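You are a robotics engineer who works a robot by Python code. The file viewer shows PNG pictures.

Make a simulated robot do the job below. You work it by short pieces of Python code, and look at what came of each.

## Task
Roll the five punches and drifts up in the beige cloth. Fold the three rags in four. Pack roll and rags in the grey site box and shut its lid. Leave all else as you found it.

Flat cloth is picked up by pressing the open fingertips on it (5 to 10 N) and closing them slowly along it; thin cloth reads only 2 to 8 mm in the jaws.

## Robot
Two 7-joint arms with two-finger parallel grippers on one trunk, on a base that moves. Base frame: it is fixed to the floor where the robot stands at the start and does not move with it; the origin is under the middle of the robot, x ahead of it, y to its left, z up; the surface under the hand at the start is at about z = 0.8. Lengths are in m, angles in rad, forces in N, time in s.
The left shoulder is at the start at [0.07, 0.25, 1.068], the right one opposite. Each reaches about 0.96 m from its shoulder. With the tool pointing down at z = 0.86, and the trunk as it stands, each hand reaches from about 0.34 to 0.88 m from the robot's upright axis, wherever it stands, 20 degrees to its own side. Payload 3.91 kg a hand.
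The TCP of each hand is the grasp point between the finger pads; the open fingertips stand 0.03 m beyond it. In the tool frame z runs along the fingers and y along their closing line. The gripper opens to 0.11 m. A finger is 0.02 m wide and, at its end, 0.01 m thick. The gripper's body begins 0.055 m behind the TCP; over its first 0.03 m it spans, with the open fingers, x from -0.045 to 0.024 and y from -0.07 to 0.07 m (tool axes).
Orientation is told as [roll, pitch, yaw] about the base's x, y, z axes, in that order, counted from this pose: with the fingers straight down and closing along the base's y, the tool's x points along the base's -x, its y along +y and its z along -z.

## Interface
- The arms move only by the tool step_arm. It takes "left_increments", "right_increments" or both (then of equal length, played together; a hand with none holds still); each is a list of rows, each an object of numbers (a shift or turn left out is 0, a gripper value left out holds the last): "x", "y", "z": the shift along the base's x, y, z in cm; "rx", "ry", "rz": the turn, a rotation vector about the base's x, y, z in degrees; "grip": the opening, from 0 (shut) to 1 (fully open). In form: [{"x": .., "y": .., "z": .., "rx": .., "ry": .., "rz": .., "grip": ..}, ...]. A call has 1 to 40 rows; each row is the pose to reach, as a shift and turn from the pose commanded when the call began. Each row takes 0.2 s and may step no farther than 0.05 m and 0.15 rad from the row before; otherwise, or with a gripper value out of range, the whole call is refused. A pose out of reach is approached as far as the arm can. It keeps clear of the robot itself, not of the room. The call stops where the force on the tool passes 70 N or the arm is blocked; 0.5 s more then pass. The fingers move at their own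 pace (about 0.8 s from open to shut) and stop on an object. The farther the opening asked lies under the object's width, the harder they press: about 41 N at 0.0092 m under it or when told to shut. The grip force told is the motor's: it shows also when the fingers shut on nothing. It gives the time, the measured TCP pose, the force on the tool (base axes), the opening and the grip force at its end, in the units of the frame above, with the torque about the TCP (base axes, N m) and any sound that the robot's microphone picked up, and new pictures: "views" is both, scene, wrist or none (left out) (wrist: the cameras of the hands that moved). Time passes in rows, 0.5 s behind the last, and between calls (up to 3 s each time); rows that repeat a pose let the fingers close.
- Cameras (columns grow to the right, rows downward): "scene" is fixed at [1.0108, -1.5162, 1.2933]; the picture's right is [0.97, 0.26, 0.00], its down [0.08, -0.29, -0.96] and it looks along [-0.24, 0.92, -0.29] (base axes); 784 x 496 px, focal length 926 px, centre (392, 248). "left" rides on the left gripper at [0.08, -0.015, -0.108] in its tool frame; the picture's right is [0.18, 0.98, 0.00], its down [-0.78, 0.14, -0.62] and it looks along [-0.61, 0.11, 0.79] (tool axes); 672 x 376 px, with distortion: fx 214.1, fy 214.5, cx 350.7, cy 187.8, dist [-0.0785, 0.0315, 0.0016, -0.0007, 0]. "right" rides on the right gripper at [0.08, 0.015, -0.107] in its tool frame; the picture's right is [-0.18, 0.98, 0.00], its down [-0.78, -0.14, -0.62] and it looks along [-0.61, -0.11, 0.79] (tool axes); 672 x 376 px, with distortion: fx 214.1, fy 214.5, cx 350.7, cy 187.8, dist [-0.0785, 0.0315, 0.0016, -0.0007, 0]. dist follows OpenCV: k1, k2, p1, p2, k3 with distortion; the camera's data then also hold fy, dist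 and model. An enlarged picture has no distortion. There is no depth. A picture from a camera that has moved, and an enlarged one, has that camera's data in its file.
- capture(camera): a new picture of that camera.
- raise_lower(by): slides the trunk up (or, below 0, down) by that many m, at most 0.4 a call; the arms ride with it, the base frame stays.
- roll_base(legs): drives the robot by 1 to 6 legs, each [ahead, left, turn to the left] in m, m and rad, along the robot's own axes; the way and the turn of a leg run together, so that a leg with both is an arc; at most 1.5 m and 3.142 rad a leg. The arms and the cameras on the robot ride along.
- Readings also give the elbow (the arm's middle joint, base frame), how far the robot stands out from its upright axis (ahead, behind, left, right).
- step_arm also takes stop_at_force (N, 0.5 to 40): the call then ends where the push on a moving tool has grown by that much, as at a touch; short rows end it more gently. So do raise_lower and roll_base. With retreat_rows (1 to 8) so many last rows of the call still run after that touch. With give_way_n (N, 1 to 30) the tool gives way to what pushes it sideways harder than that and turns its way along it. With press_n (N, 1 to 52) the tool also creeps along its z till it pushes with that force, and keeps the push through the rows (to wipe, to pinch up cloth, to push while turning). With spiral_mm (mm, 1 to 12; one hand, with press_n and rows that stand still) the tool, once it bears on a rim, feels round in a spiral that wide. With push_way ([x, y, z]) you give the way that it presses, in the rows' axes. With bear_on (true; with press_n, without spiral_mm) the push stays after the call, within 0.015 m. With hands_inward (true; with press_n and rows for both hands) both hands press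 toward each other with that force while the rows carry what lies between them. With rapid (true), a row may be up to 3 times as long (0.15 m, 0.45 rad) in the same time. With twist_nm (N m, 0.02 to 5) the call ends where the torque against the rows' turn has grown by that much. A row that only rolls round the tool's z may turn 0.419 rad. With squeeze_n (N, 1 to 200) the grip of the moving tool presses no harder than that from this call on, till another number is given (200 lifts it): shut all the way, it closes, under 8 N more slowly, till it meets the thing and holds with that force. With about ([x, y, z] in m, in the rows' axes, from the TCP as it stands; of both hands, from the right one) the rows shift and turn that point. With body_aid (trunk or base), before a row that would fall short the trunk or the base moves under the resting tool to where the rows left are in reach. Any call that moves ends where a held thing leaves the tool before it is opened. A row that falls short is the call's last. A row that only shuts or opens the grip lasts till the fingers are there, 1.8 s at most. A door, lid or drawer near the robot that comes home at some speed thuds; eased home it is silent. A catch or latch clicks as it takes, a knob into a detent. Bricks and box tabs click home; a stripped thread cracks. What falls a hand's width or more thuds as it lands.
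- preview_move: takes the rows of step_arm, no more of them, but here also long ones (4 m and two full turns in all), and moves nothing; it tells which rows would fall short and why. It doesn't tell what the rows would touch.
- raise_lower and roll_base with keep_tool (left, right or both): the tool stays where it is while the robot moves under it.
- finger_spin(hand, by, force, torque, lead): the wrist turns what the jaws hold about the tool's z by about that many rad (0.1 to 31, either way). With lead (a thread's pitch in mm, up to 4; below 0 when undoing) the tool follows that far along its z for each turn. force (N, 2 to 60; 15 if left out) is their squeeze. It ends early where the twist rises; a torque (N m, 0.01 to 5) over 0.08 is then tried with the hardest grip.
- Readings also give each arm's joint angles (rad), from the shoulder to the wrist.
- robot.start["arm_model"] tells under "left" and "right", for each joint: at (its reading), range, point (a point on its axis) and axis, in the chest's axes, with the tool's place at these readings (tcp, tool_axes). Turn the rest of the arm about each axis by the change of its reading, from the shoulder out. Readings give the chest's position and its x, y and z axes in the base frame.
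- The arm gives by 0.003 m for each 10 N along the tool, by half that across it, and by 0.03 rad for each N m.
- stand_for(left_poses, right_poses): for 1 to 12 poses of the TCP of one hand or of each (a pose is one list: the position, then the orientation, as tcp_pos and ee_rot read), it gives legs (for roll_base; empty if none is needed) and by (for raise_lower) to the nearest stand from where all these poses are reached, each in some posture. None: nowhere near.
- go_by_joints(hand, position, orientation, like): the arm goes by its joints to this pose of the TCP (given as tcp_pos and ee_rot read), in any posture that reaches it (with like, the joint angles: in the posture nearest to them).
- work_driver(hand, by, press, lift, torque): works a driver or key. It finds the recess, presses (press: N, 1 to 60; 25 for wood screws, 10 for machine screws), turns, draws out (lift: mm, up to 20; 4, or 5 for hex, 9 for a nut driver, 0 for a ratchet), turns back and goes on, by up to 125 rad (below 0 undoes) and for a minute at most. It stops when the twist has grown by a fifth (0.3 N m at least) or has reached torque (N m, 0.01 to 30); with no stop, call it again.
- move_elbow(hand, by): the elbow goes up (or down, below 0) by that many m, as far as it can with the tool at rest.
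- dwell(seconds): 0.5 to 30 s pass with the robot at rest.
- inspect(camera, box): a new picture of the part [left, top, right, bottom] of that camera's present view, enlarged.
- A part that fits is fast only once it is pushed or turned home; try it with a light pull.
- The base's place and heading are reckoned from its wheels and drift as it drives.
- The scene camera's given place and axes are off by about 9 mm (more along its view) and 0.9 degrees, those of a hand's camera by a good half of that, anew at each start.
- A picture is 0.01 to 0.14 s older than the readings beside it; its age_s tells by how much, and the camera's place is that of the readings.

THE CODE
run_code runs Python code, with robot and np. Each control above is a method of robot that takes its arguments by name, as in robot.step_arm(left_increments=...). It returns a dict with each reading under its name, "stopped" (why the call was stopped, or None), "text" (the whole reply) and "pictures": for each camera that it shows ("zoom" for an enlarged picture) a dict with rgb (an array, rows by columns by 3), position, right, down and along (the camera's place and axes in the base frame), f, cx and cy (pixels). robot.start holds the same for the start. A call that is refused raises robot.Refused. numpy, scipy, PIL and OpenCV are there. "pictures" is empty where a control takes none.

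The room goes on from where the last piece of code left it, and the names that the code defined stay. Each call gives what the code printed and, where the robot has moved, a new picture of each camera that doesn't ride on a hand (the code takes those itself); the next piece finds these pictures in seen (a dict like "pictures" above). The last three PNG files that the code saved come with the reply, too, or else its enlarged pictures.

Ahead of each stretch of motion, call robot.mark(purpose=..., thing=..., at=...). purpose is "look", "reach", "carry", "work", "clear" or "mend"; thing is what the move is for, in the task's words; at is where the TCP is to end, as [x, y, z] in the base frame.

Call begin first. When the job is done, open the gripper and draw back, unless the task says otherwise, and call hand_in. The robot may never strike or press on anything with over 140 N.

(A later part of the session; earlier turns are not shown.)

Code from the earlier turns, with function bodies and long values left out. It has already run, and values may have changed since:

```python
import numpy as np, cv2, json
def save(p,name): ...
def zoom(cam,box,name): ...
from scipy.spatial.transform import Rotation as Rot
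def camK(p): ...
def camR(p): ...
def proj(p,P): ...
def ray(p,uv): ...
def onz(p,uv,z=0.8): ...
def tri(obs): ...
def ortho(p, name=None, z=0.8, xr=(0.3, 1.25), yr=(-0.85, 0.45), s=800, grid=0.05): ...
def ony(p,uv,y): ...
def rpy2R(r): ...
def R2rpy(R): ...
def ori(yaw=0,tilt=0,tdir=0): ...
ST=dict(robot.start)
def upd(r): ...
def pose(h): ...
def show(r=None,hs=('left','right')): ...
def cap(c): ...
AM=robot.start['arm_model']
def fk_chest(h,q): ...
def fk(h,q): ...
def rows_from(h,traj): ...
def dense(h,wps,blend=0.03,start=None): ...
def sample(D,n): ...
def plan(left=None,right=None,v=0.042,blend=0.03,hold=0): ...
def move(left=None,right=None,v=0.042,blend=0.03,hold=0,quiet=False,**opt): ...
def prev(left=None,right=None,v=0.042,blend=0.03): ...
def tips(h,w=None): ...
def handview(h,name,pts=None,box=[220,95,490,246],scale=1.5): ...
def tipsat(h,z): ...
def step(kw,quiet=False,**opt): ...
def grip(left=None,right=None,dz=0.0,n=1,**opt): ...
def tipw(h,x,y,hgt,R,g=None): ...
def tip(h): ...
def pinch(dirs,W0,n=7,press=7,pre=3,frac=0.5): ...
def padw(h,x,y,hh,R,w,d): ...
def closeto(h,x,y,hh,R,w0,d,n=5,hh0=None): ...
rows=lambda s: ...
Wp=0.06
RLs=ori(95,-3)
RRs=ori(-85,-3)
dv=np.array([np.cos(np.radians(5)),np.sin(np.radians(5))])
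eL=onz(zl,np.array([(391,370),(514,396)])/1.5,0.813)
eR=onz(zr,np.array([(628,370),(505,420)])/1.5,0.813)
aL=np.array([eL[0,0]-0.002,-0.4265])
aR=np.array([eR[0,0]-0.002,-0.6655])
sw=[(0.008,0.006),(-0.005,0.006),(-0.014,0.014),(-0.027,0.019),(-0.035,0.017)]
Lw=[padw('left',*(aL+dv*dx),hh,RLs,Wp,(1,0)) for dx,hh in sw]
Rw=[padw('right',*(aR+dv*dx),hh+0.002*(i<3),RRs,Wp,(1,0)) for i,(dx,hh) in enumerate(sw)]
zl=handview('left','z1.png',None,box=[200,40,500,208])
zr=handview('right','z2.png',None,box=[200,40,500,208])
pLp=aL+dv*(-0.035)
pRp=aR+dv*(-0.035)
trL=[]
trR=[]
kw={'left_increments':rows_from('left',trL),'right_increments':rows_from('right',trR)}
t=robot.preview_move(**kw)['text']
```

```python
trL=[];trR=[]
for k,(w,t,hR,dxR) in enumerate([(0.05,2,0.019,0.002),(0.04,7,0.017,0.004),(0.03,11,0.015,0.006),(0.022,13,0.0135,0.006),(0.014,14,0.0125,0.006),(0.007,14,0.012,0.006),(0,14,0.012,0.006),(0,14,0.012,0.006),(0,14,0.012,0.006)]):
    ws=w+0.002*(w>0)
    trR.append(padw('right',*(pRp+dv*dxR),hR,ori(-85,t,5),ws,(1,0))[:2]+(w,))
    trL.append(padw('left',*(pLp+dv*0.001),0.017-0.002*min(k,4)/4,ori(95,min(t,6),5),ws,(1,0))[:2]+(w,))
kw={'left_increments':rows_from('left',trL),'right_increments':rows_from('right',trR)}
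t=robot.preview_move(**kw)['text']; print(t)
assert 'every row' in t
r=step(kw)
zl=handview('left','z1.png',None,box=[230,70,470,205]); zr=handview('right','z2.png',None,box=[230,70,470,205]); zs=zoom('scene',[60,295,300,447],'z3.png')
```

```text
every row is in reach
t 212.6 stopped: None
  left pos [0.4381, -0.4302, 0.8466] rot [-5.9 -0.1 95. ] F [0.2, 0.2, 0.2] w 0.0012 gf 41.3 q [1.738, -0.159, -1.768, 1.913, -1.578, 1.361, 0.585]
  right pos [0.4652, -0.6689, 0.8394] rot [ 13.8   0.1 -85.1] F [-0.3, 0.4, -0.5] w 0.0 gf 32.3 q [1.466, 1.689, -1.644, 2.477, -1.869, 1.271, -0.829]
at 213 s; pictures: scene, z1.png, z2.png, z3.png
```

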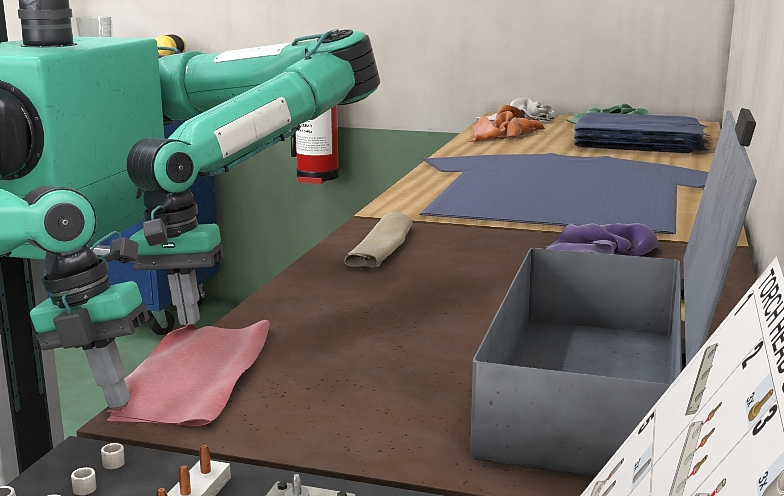

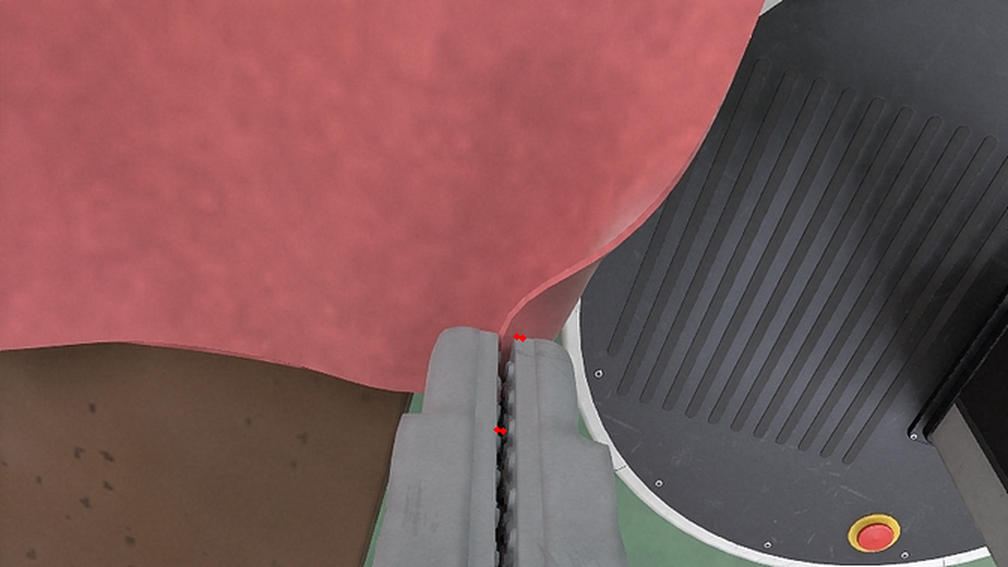

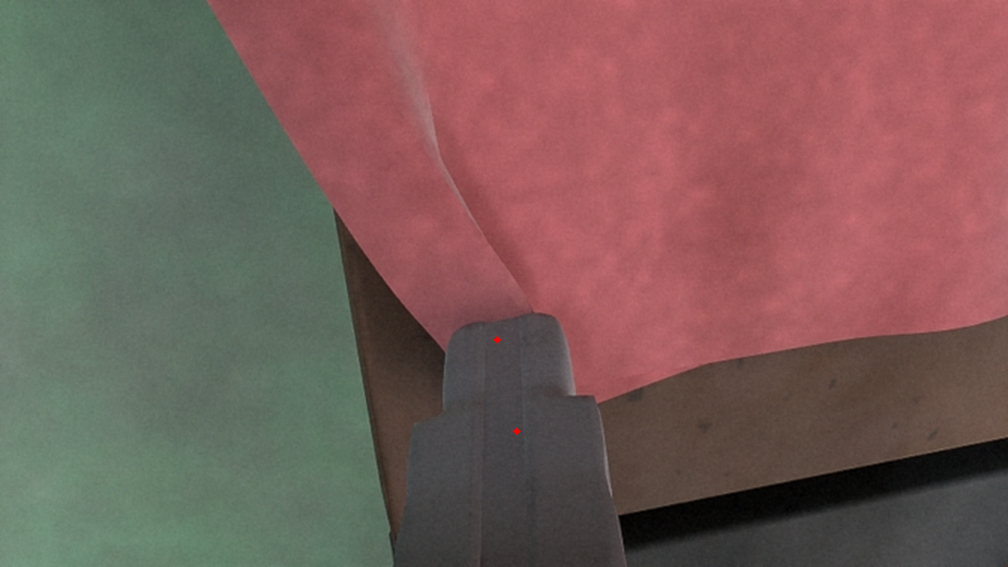

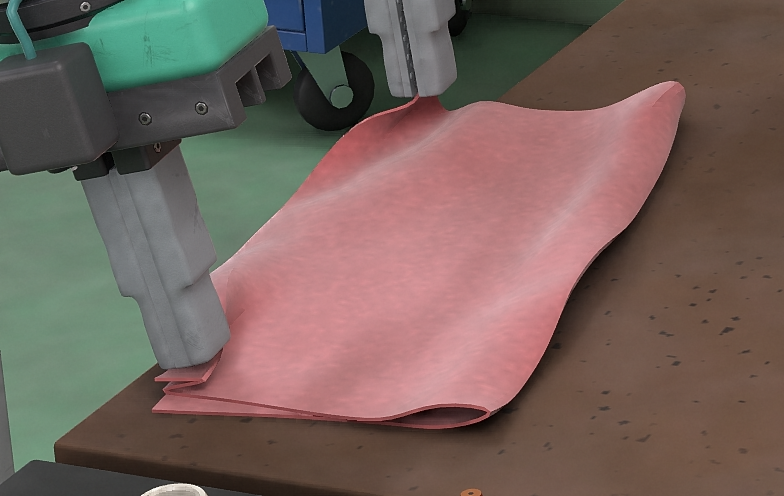

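```python
tr=tip('right')
r=move(right=[tipw('right',tr[0]+0.004,tr[1],0.04,ori(-85,5,5),0.035)],v=0.015)
zr=handview('right','z2.png',tipsat('right',0.812),box=[200,40,500,208]); zs=zoom('scene',[80,385,200,440],'z3.png')
```

```text
t 214.5 stopped: None
  right pos [0.4737, -0.6679, 0.868] rot [  5.4  -0.3 -85.1] F [-0.2, 0.3, -0.4] w 0.035 gf 0.1 q [1.515, 1.597, -1.557, 2.407, -1.67, 1.475, -0.845]
at 215 s; pictures: scene, z2.png, z3.png
```

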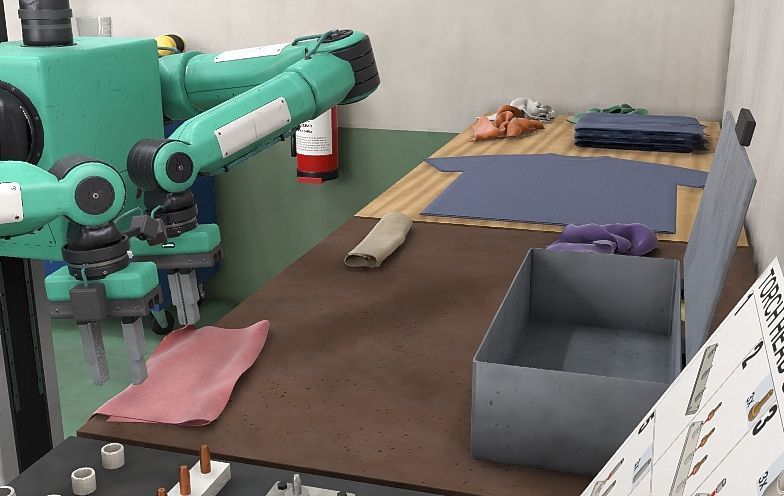

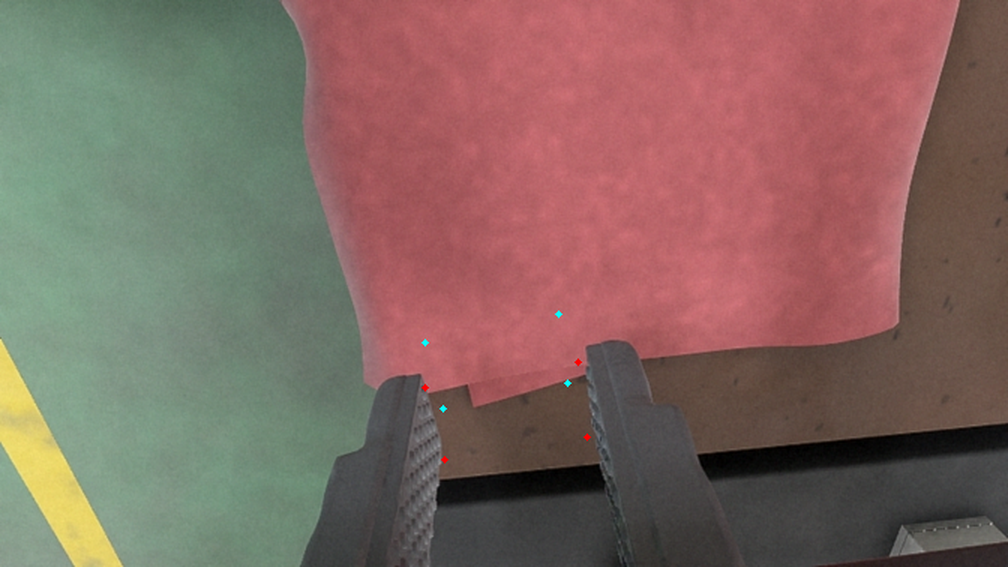

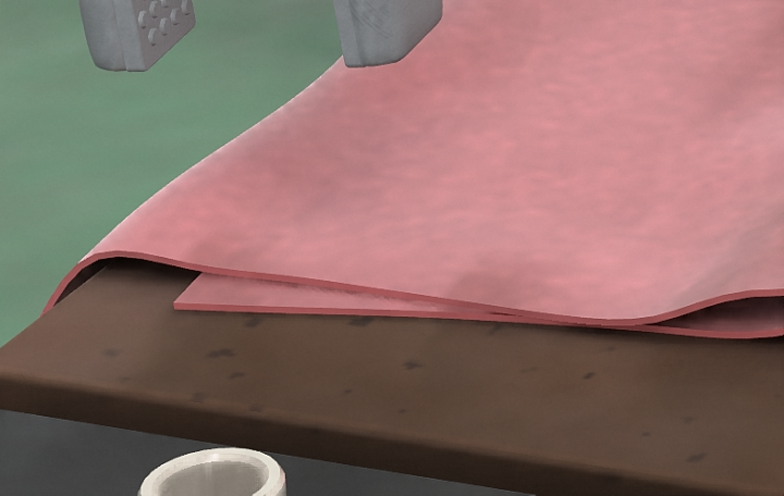

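```python
print(onz(zr,np.array([(366,385),(477,405),(440,478),(700,454)])/1.5,0.80),onz(zr,np.array([(366,385),(430,392)])/1.5,0.81))
print(tri([(zr,np.array((477,405))/1.5),(zs,(174,305))]), ony(zs,[(45,308),(105,255),(174,305)],-0.675))
```

```text
[[ 0.4391 -0.6753  0.8   ]
 [ 0.4695 -0.6864  0.8   ]
 [ 0.4548 -0.7107  0.8   ]
 [ 0.5383 -0.7148  0.8   ]] [[ 0.4408 -0.6703  0.81  ]
 [ 0.4574 -0.6748  0.81  ]]
(array([ 0.4654, -0.6897,  0.7989]), [0.004731582638147864, 0.0047315826381477315]) [[ 0.4241 -0.675   0.786 ]
 [ 0.4373 -0.675   0.7981]
 [ 0.4501 -0.675   0.7901]]
at 215 s; pictures: none, as the robot has not moved
```

```python
px,py=0.475,-0.664
Rw=[padw('right',px,py,0.02,ori(-87,6,3),0.046,(1,0)),padw('right',px,py,0.003,ori(-87,9,3),0.046,(1,0))]
print(robot.preview_move(**plan(None,Rw,0.015,0.004))['text'])
r=move(right=Rw,v=0.015,blend=0.004)
trR=[]
for w,t,hh in [(0.040,9,0.003),(0.034,7,0.0035),(0.028,4,0.004),(0.022,2,0.004),(0.016,2,0.0035),(0.010,2,0.003),(0.005,2,0.003),(0,2,0.003),(0,2,0.003),(0,2,0.003)]:
    trR.append(padw('right',px,py,hh,ori(-87,t,3),w+0.002*(w>0),(1,0))[:2]+(w,))
r=step({'right_increments':rows_from('right',trR)})
zr=handview('right','z2.png',None,box=[230,70,470,205]); zs=zoom('scene',[80,375,200,440],'z3.png')
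```

```text
every row is in reach
t 216.1 stopped: None
  right pos [0.4455, -0.6662, 0.8277] rot [  8.7   0.1 -86.8] F [-0.1, 0.5, 0.8] w 0.0459 gf 0.0 q [1.419, 1.681, -1.634, 2.487, -1.841, 1.318, -0.789]
t 218.1 stopped: None
  right pos [0.472, -0.6642, 0.8313] rot [  2.1   0.1 -87.1] F [-1.0, -0.2, 3.1] w 0.0 gf 31.3 q [1.429, 1.557, -1.593, 2.377, -1.719, 1.431, -0.792]
at 218 s; pictures: scene, z2.png, z3.png
```

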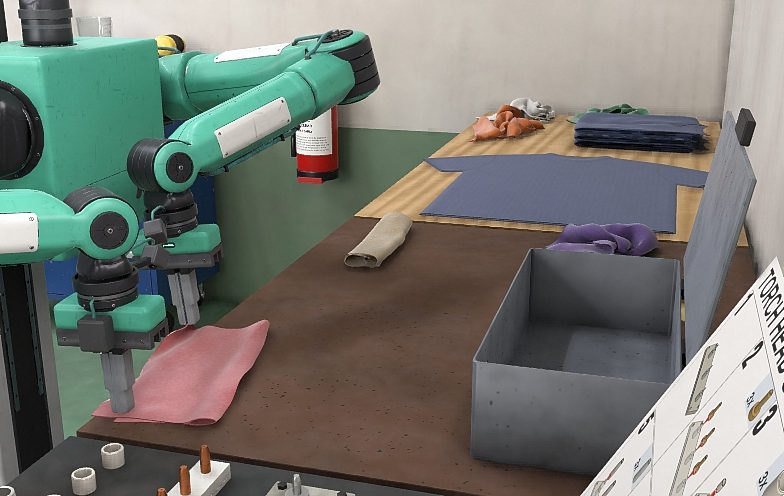

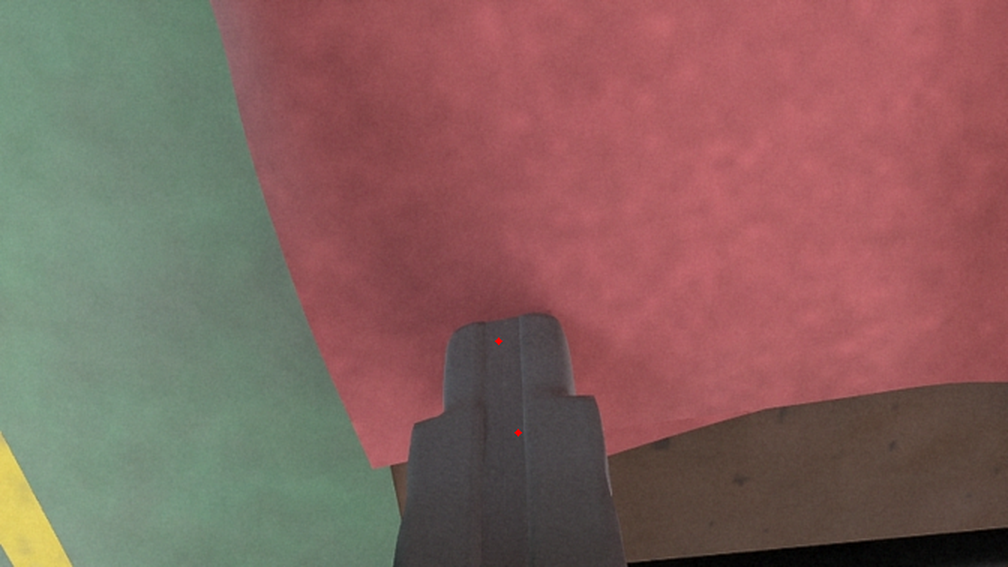

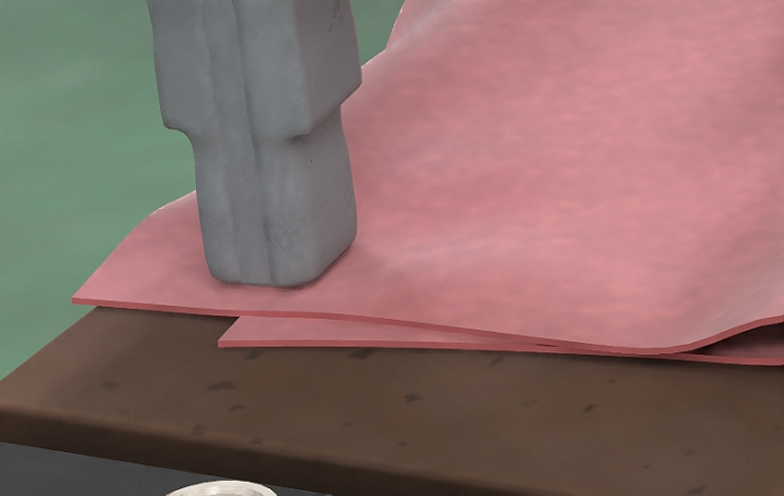

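```python
robot.mark(purpose='clear',thing='pink rag, first fold',at=[0.43,-0.43,0.89])
tl,tr=tip('left'),tip('right')
r=move([tipw('left',tl[0]-0.016,tl[1],0.018,ori(95,4,5),0.026)],[tipw('right',tr[0],tr[1],0.02,ori(-87,0),0.0)],v=0.006)
robot.mark(purpose='reach',thing='pink rag, middle',at=[0.53,-0.545,0.835])
Lw=[tipw('left',tl[0]-0.016,tl[1]+0.01,0.07,ori(95,2,0),0.028),tipw('left',0.60,-0.16,0.15,ori(45),0.03),tipw('left',0.78,-0.10,0.17,ori(0,20,0),0.04)]
Rw=[tipw('right',tr[0]+0.004,tr[1],0.06,ori(-85),0.03),tipw('right',0.50,-0.62,0.10,ori(-45),0.07),tipw('right',0.50,-0.547,0.09,ori(6),0.07)]
t=robot.preview_move(**plan(Lw,Rw))['text']; print(t)
assert 'every row' in t
r=move(Lw,Rw)
zw=robot.inspect(camera='right',box=[100,0,600,280])['pictures']['zoom']
ortho(zw,'oR.png',z=0.803,xr=(0.39,0.63),yr=(-0.73,-0.37),s=2800,grid=0.02); zs=zoom('scene',[80,300,320,450],'z3.png')
```

```text
t 219.6 stopped: None
  left pos [0.4234, -0.4295, 0.8499] rot [-4.   0.  94.6] F [0.2, 0.2, 0.5] w 0.0264 gf 0.0 q [1.731, -0.161, -1.751, 1.932, -1.555, 1.361, 0.595]
  right pos [0.4736, -0.6639, 0.8471] rot [  0.1  -0.1 -87.2] F [-0.1, 0.7, -0.3] w 0.0 gf 31.6 q [1.454, 1.541, -1.56, 2.363, -1.655, 1.497, -0.796]
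every row is in reach
t 224.6 stopped: None
  left pos [0.7688, -0.1009, 1.0] rot [ -0.3 -19.9   0.3] F [0.5, 0.0, 0.3] w 0.0403 gf 0.3 q [1.777, 0.656, -1.581, 1.689, -1.695, 1.484, -2.094]
  right pos [0.5007, -0.5472, 0.9188] rot [0.2 0.  6.4] F [-0.1, 0.4, -0.3] w 0.0698 gf 0.0 q [1.639, 1.187, -1.525, 2.377, -1.477, 1.625, -2.061]
at 225 s; pictures: scene, oR.png, z3.png
```

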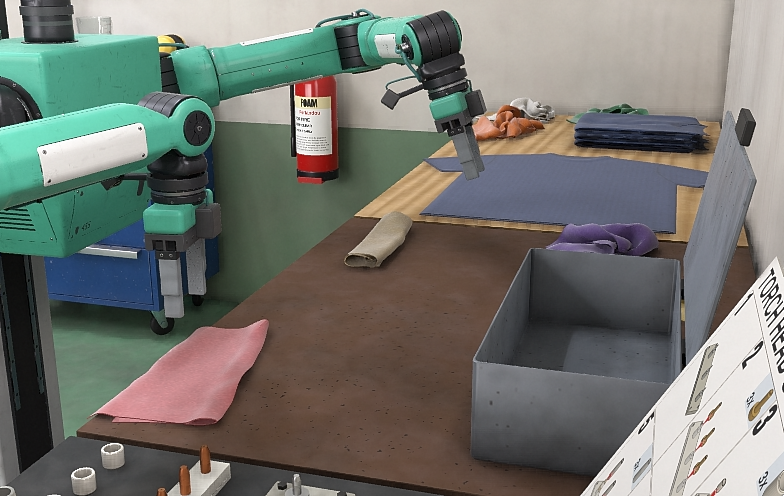

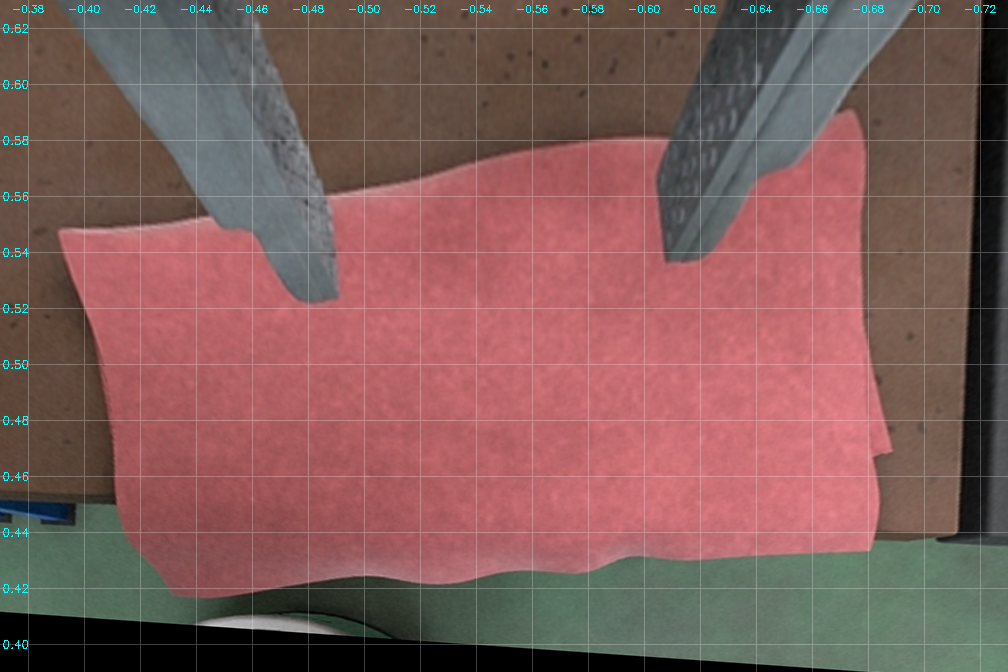

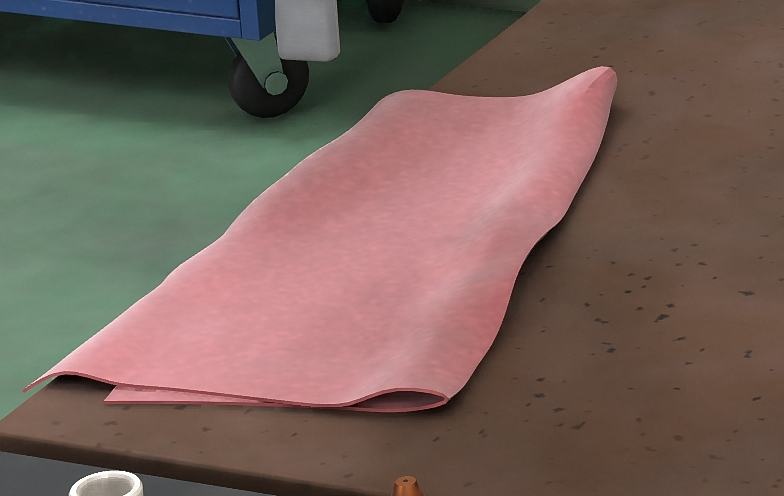

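```python
robot.mark(purpose='work',thing='pink rag, second fold',at=[0.58,-0.543,0.831])
W0=0.07
r=move(right=[tipw('right',0.514,-0.543,0.006,ori(6),W0)],v=0.035,quiet=True)
rows=[dict(grip=W0/0.11)]*3+[dict(x=x,grip=W0/0.11) for x in (0.6,1.6,2.8,4.0,5.0,5.6,5.8)]
n=9; rows+=[dict(x=5.8+0.02*k,grip=W0*(1-k/n)/0.11) for k in range(1,n+1)]; rows+=[rows[-1]]*2
r=step({'right_increments':rows},press_n=8)
zr=handview('right','z2.png',None,box=[120,0,580,258]); zs=zoom('scene',[120,300,360,450],'z3.png')
```

```text
t 230.6 stopped: None
  right pos [0.5729, -0.5423, 0.8315] rot [-0.2  0.   5.7] F [-0.5, 2.1, 7.4] w 0.0115 gf 40.8 q [1.496, 1.068, -1.627, 2.161, -1.674, 1.491, -2.147]
at 231 s; pictures: scene, z2.png, z3.png
```

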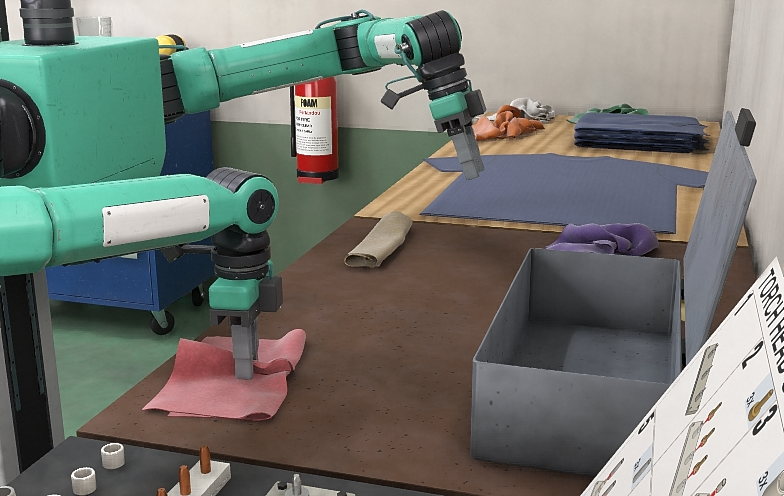

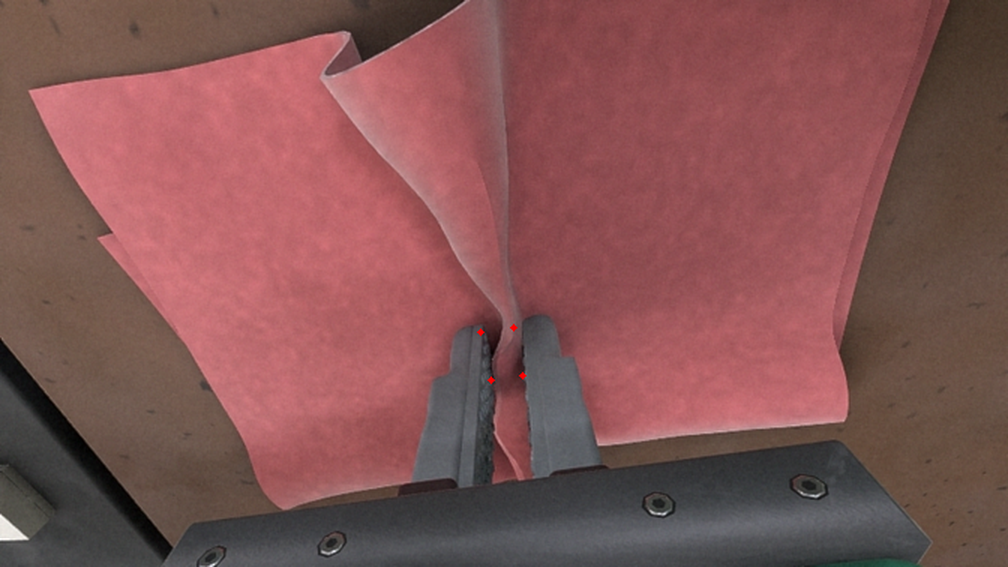

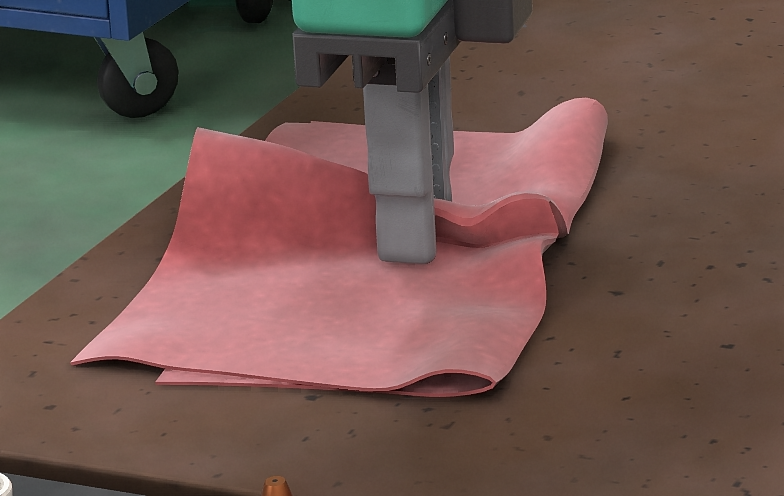

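```python
tr=tip('right')
r=move(right=[tipw('right',tr[0]+0.005,tr[1],0.06,ori(6)),tipw('right',tr[0]+0.03,tr[1]-0.01,0.135,ori(5))],v=0.025)
zr=handview('right','z2.png',None,box=[120,0,580,258]); zs=zoom('scene',[130,215,400,420],'z3.png')
```

```text
t 232.5 stopped: None
  right pos [0.6032, -0.5529, 0.9601] rot [0.1 0.1 5.1] F [0.1, 0.6, -0.6] w 0.0102 gf 37.4 q [1.705, 1.042, -1.503, 2.051, -1.424, 1.7, -2.211]
at 233 s; pictures: scene, z2.png, z3.png
```

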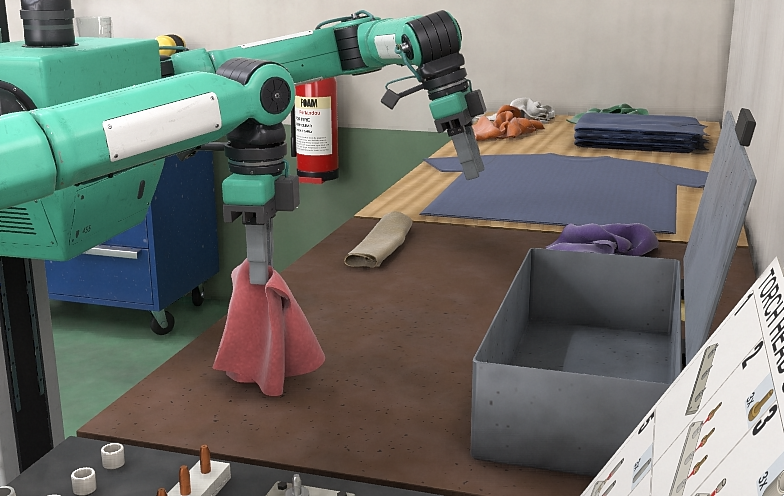

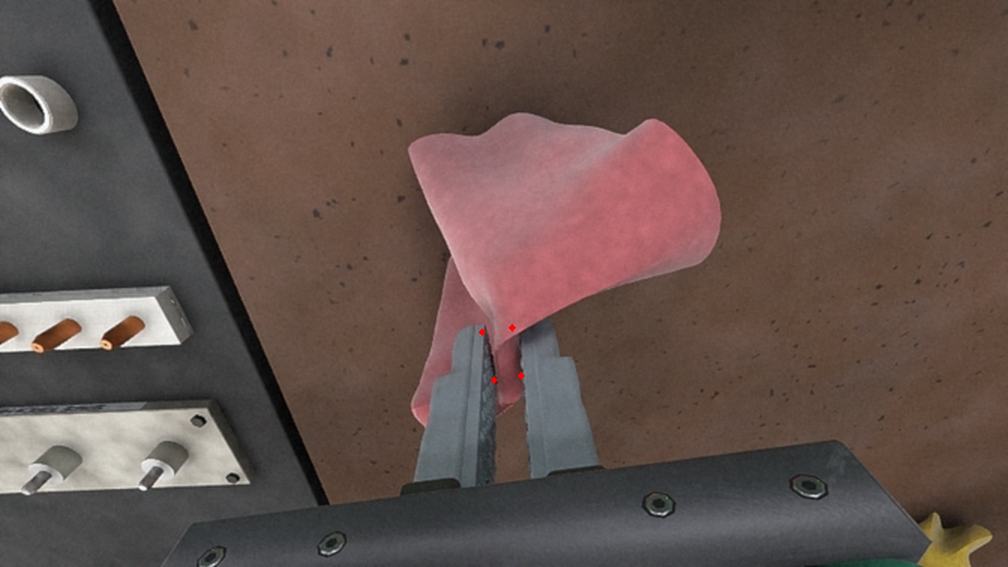

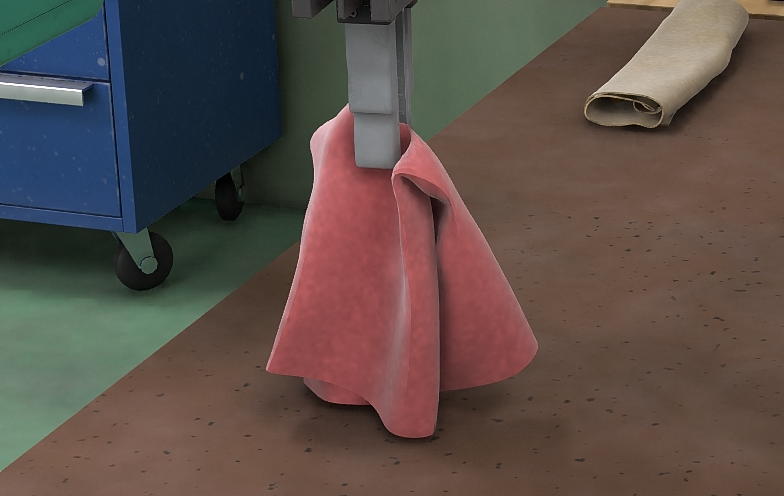

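```python
za=zoom('scene',[195,250,345,405],'z1.png'); zb=zoom('right',[280,30,480,200],'z2.png')
print(tri([(zr,np.array((410,150))/1.5),(zs,(268,371))]), tri([(zr,np.array((413,405))/1.5),(zs,(420,436))]))
def ik(h,p,R,q0=None,it=60,wnull=0.0):
    q=np.array(ST[h+'_joint angles'] if q0 is None else q0,float); rg=np.array(AM[h]['range'])
    for _ in range(it):
        p0,R0_,_=fk(h,q); e=np.r_[p-p0,0.3*Rot.from_matrix(R@R0_.T).as_rotvec()]
        if np.linalg.norm(e)<1e-4: break
        J=np.zeros((6,7))
        for i in range(7):
            dq=q.copy(); dq[i]+=1e-4; p1,R1,_=fk(h,dq); J[:,i]=np.r_[p1-p0,0.3*Rot.from_matrix(R1@R0_.T).as_rotvec()]/1e-4
        d=J.T@np.linalg.solve(J@J.T+1e-4*np.eye(6),e); d*=min(1,0.25/np.abs(d).max()); q=np.clip(q+d,rg[:,0],rg[:,1])
    return q,float(np.linalg.norm(e))
# would the two hands fit side by side on a strip?
for nm,Lw,Rw in (('left near',[tipw('left',0.60,-0.10,0.15,ori(0,8,0)),tipw('left',0.60,-0.30,0.003,ori(0,8,0))],[tipw('right',0.73,-0.50,0.15,ori(-90,-8,0)),tipw('right',0.73,-0.45,0.10,ori(-179,-8,0)),tipw('right',0.71,-0.30,0.003,ori(-179,-8,0))]),
                 ('too close',[tipw('left',0.60,-0.10,0.15,ori(0,0,0)),tipw('left',0.63,-0.30,0.003,ori(0,0,0))],[tipw('right',0.73,-0.50,0.15,ori(-90,0,0)),tipw('right',0.73,-0.45,0.10,ori(-179,0,0)),tipw('right',0.68,-0.30,0.003,ori(-179,0,0))])):
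    print(nm,robot.preview_move(**plan(Lw,Rw,0.045))['text'])
```

```text
(array([ 0.5481, -0.5913,  0.8308]), [0.0011121285059898292, 0.0011121285059897425]) (array([ 0.6639, -0.6277,  0.8399]), [0.023388719603263674, 0.023388719603263757])
left near right hand would fall short: row 25, 26, 27, 28, 29, 30 (row 25: joint 7 at its end (1 is at the shoulder); short by 0.004 m and 2.374 rad; another posture of the arm reaches the last pose; with body_aid the robot looks for a place from which the rows are in reach)
too close right hand would fall short: row 25, 26, 27, 28, 29, 30 (row 25: joint 7 at its end (1 is at the shoulder); short by 0.004 m and 2.339 rad; another posture of the arm reaches the last pose; with body_aid the robot looks for a place from which the rows are in reach)
at 234 s; pictures: scene, z1.png, z2.png
```

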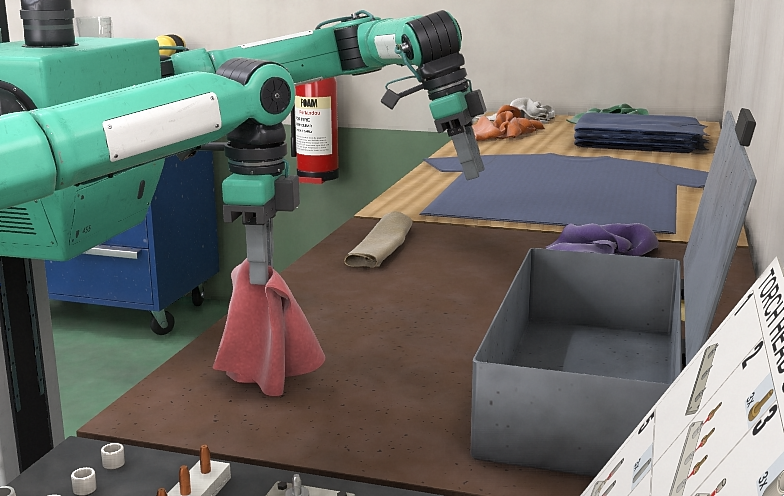

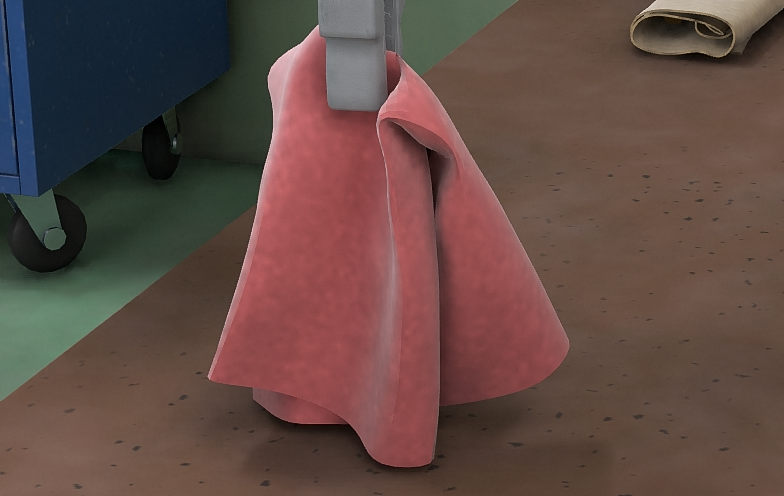

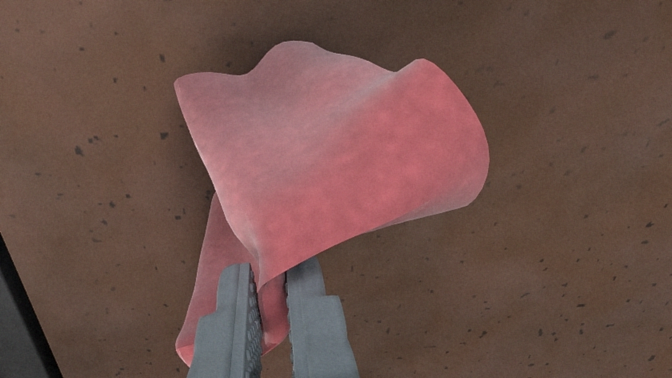

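```python
def rows_from(h,traj):
    p0,Rr=pose(h); rows=[]; last=np.zeros(3)
    for p,R,g in traj:
        d=(np.array(p)-p0)*100; rv=Rot.from_matrix(R@Rr.T).as_rotvec(); a=np.linalg.norm(rv)
        if a>1e-6:
            alt=rv*(1-2*np.pi/a)
            if np.linalg.norm(alt-last)<np.linalg.norm(rv-last): rv=alt
        last=rv; rv=np.degrees(rv)
        row=dict(x=float(d[0]),y=float(d[1]),z=float(d[2]),rx=float(rv[0]),ry=float(rv[1]),rz=float(rv[2]))
        if g is not None: row['grip']=float(np.clip(g/0.11,0,1))
        rows.append(row)
    return rows
for nm,Lw,Rw in (('left near',[tipw('left',0.60,-0.10,0.15,ori(0,8,0)),tipw('left',0.60,-0.30,0.003,ori(0,8,0))],[tipw('right',0.73,-0.50,0.15,ori(-90,-8,0)),tipw('right',0.73,-0.45,0.10,ori(-179,-8,0)),tipw('right',0.71,-0.30,0.003,ori(-179,-8,0))]),
                 ('too close',[tipw('left',0.60,-0.10,0.15,ori(0,0,0)),tipw('left',0.63,-0.30,0.003,ori(0,0,0))],[tipw('right',0.73,-0.50,0.15,ori(-90,0,0)),tipw('right',0.73,-0.45,0.10,ori(-179,0,0)),tipw('right',0.68,-0.30,0.003,ori(-179,0,0))])):
    print(nm,robot.preview_move(**plan(Lw,Rw,0.045))['text'])
Lw=[tipw('left',0.65,-0.12,0.19,ori(90,75,-90),0.05)]; Rw=[tipw('right',0.66,-0.38,0.31,ori(-60))]
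t=robot.preview_move(**plan(Lw,Rw,0.035))['text']; print(t)
assert 'every row' in t
robot.mark(purpose='mend',thing='pink rag',at=Lw[-1][0].tolist())
r=move(Lw,Rw,v=0.035)
zl=handview('left','z1.png',None,box=[170,0,530,202]); zr=handview('right','z2.png',None,box=[200,20,500,208]); zs=zoom('scene',[250,50,490,290],'z3.png')
```

```text
left near every row is in reach
too close left hand would fall short: row 29 (row 29: the arm would meet the other arm; short by 0.007 m and 0.0 rad; another posture of the arm reaches the last pose; with body_aid the robot looks for a place from which the rows are in reach)
right hand would fall short: row 29 (row 29: the arm would meet the other arm; short by 0.021 m and 0.0 rad; another posture of the arm reaches the last pose; with body_aid the robot looks for a place from which the rows are in reach)
every row is in reach
t 239.8 stopped: None
  left pos [0.6496, -0.0898, 0.9998] rot [-0.2 75.2 89.6] F [-0.2, 2.2, 0.9] w 0.0502 gf 0.0 q [1.295, 1.114, -1.285, 1.887, -0.51, 0.878, -1.25]
  right pos [0.6595, -0.3801, 1.1371] rot [ -0.3  -0.2 -60. ] F [0.0, 0.3, -0.4] w 0.0109 gf 38.4 q [2.04, 0.515, -1.543, 1.611, -1.147, 1.808, -0.942]
at 241 s; pictures: scene, z1.png, z2.png, z3.png
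```

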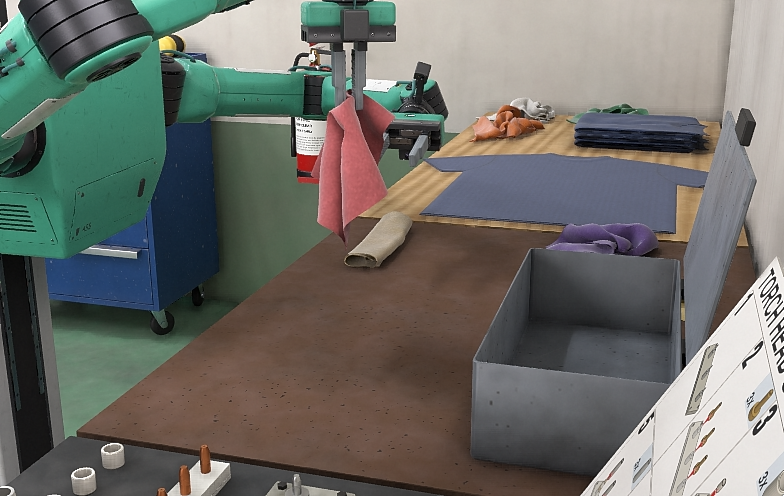

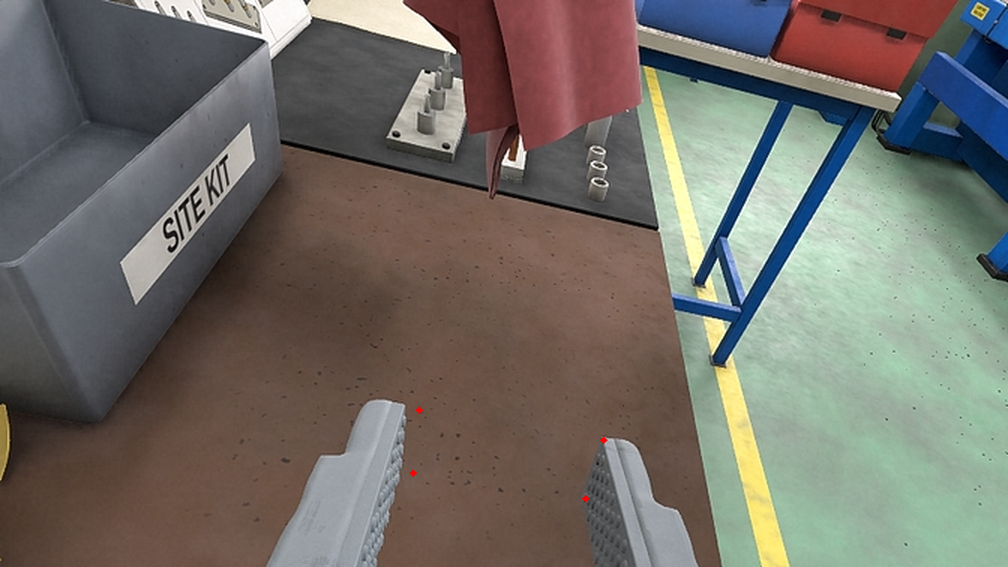

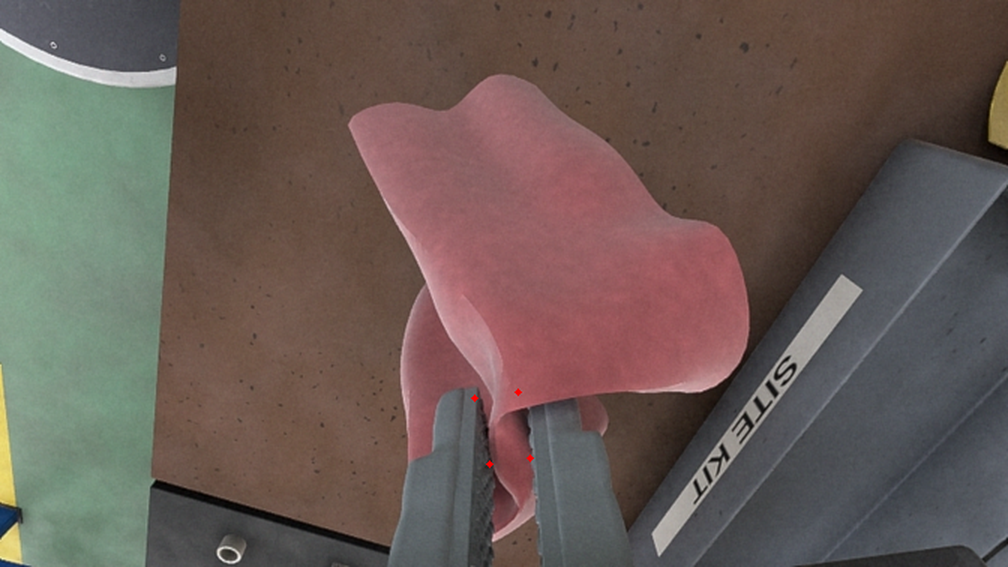

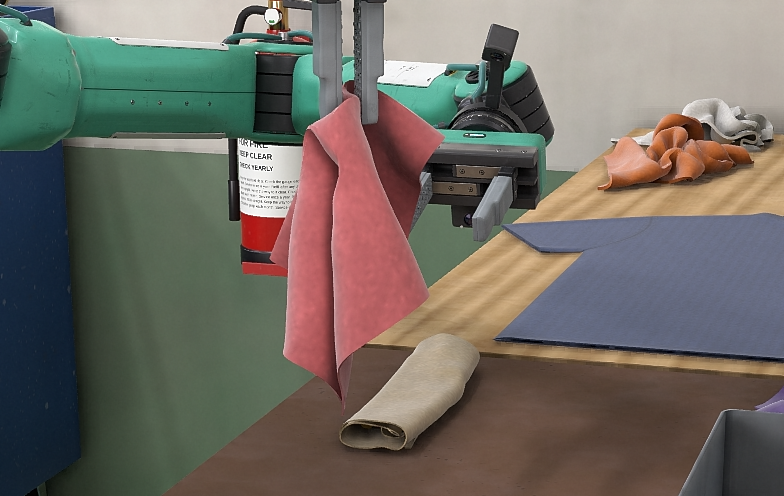

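```python
print(tri([(zl,np.array((492,197))/1.5),(zs,(343,409))]))
za=zoom('left',[310,20,400,85],'z1.png'); zb=zoom('scene',[305,185,395,250],'z2.png')
```

```text
(array([ 0.6591, -0.412 ,  0.9355]), [0.0016560164809371139, 0.0016560164809372392])
at 241 s; pictures: z1.png, z2.png
```

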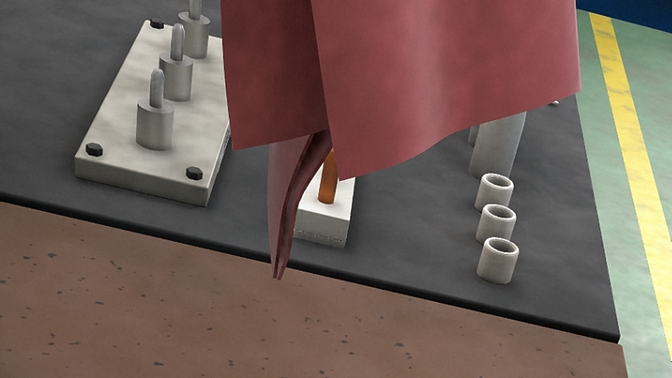

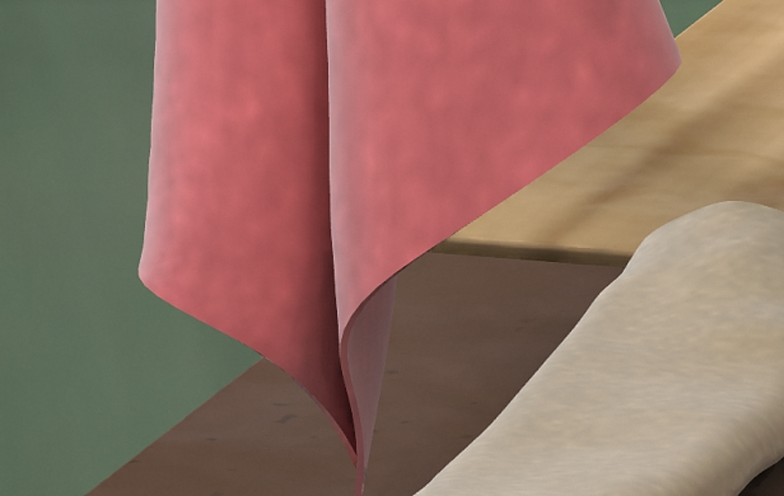

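```python
def tp(h,p,R,g=None): # waypoint from the fingertips' middle in base coordinates
    return (np.array(p,float)-R[:,2]*0.03,R,g)
def tipw_(h):
    p,R=pose(h); return p+R[:,2]*0.03
pr,Rr_=pose('right'); dzr=0.15; dyr=0.06
T=np.array([0.659,-0.412+dyr,0.9355+dzr])
RLu=ori(90,128,-90)
Lw=[tp('left',T-RLu[:,2]*0.06,RLu,0.045)]; Rw=[(pr+[0,dyr,dzr],None)]
t=robot.preview_move(**plan(Lw,Rw,0.035))['text']; print(t)
q,e=ik('left',Lw[0][0],RLu); print(q,e,fk('left',q)[2][[3,5]])
```

```text
every row is in reach
[ 0.7455  0.4567 -0.8776  1.7576 -0.0062  0.6644 -1.9502] 9.962853656105611e-06 [[ 0.4325  0.1442  0.8127]
 [ 0.659  -0.1313  0.9131]]
at 241 s; pictures: scene
```

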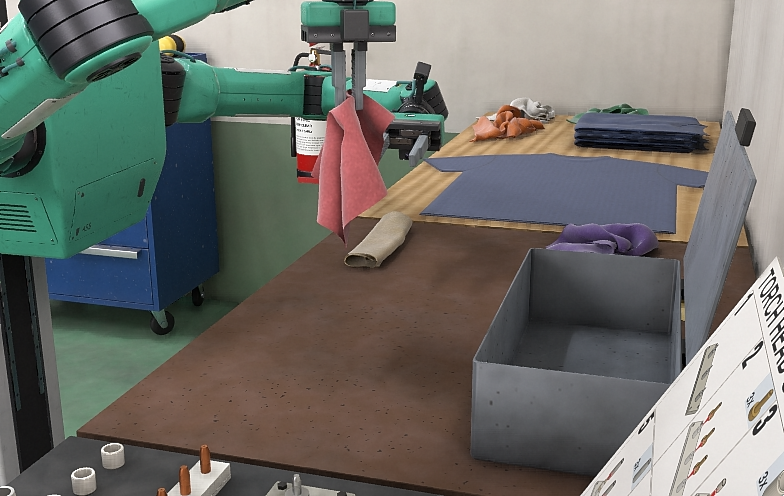

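```python
print(ST['left_elbow'])
dzr=0.235; T=np.array([0.659,-0.412+dyr,0.9355+dzr]); RLu=ori(90,125,-90)
Lw=[tp('left',T-RLu[:,2]*0.06,RLu,0.045)]; Rw=[(pr+[0,dyr,dzr],None)]
t=robot.preview_move(**plan(Lw,Rw,0.035))['text']; print(t)
def simulate(h,wps):
    q=np.array(ST[h+'_joint angles']); out=[]
    D=dense(h,wps)
    for p,R,g in sample(D,20):
        q,e=ik(h,p,R,q); out.append((q.copy(),e,fk(h,q)[2]))
    return out
o=simulate('left',Lw); print(o[-1][0],o[-1][2][[3,5]],min(x[2][3,2] for x in o))
if 'every row' in t and min(x[2][3,2] for x in o)>0.88:
    Rw2=[(pr+[0,dyr*0.9,dzr],None),(pr+[0,dyr,dzr],None)]
    r=move(Lw,Rw2,v=0.035); print(ST['left_elbow'])
    zl=handview('left','z1.png',[T],box=[170,0,530,202]); zs=zoom('scene',[250,0,450,126],'z3.png')
```

```text
[0.364, 0.331, 1.0259]
every row is in reach
[ 0.8926  0.4803 -0.8412  1.8373 -0.0855  0.5057 -1.727 ] [[ 0.4649  0.1532  0.8563]
 [ 0.659  -0.1226  1.0099]] 0.8562594307049558
at 241 s; pictures: scene
```

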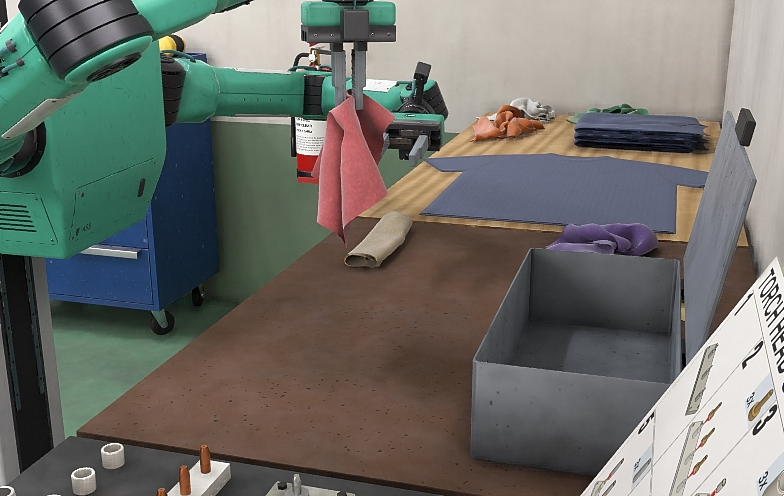

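```python
kw=plan(Lw,[(pr+[0,dyr,dzr],None)],0.035); n=len(kw['left_increments']); print(n)
pl,Rl=pose('left'); Rm=ori(90,105,-90); pm=pl+(Lw[0][0]-pl)*0.6+[0,0,0.03]
r=move([(pm,Rm,0.045)],[(pr+[0,dyr,dzr],None)],v=0.04); print(ST['left_elbow'])
if ST['left_elbow'][2]>0.94:
    r=move(left=Lw,v=0.035); print(ST['left_elbow'])
zl=handview('left','z1.png',[T],box=[170,0,530,202]); zs=zoom('scene',[250,0,450,126],'z3.png')
```

```text
10
t 243.4 stopped: None
  left pos [0.6551, -0.2031, 1.1015] rot [179.7  75.2 -89.8] F [-0.5, 2.9, 0.9] w 0.0453 gf 0.1 q [1.11, 0.829, -1.025, 1.92, -0.19, 0.567, -1.452]
  right pos [0.66, -0.3196, 1.3727] rot [ -0.2  -0.3 -60.1] F [-0.1, 0.6, -0.5] w 0.0109 gf 38.4 q [2.52, 0.105, -1.939, 0.867, -0.693, 2.009, -1.314]
[0.4339, 0.2639, 0.9568]
t 245.7 stopped: stopped in row 5 (left hand): the arm was blocked; the commanded pose is now the measured one
  left pos [0.6595, -0.2644, 1.1176] rot [179.9  58.7 -90. ] F [-0.2, 3.0, 1.2] w 0.0453 gf 0.1 q [0.951, 0.569, -0.895, 1.869, -0.037, 0.497, -1.723]
  !! ['the left forearm leant on something, up to 34 N', 'stops so far: 1']
[0.464, 0.1831, 0.883]
at 246 s; pictures: scene, z1.png, z3.png
```

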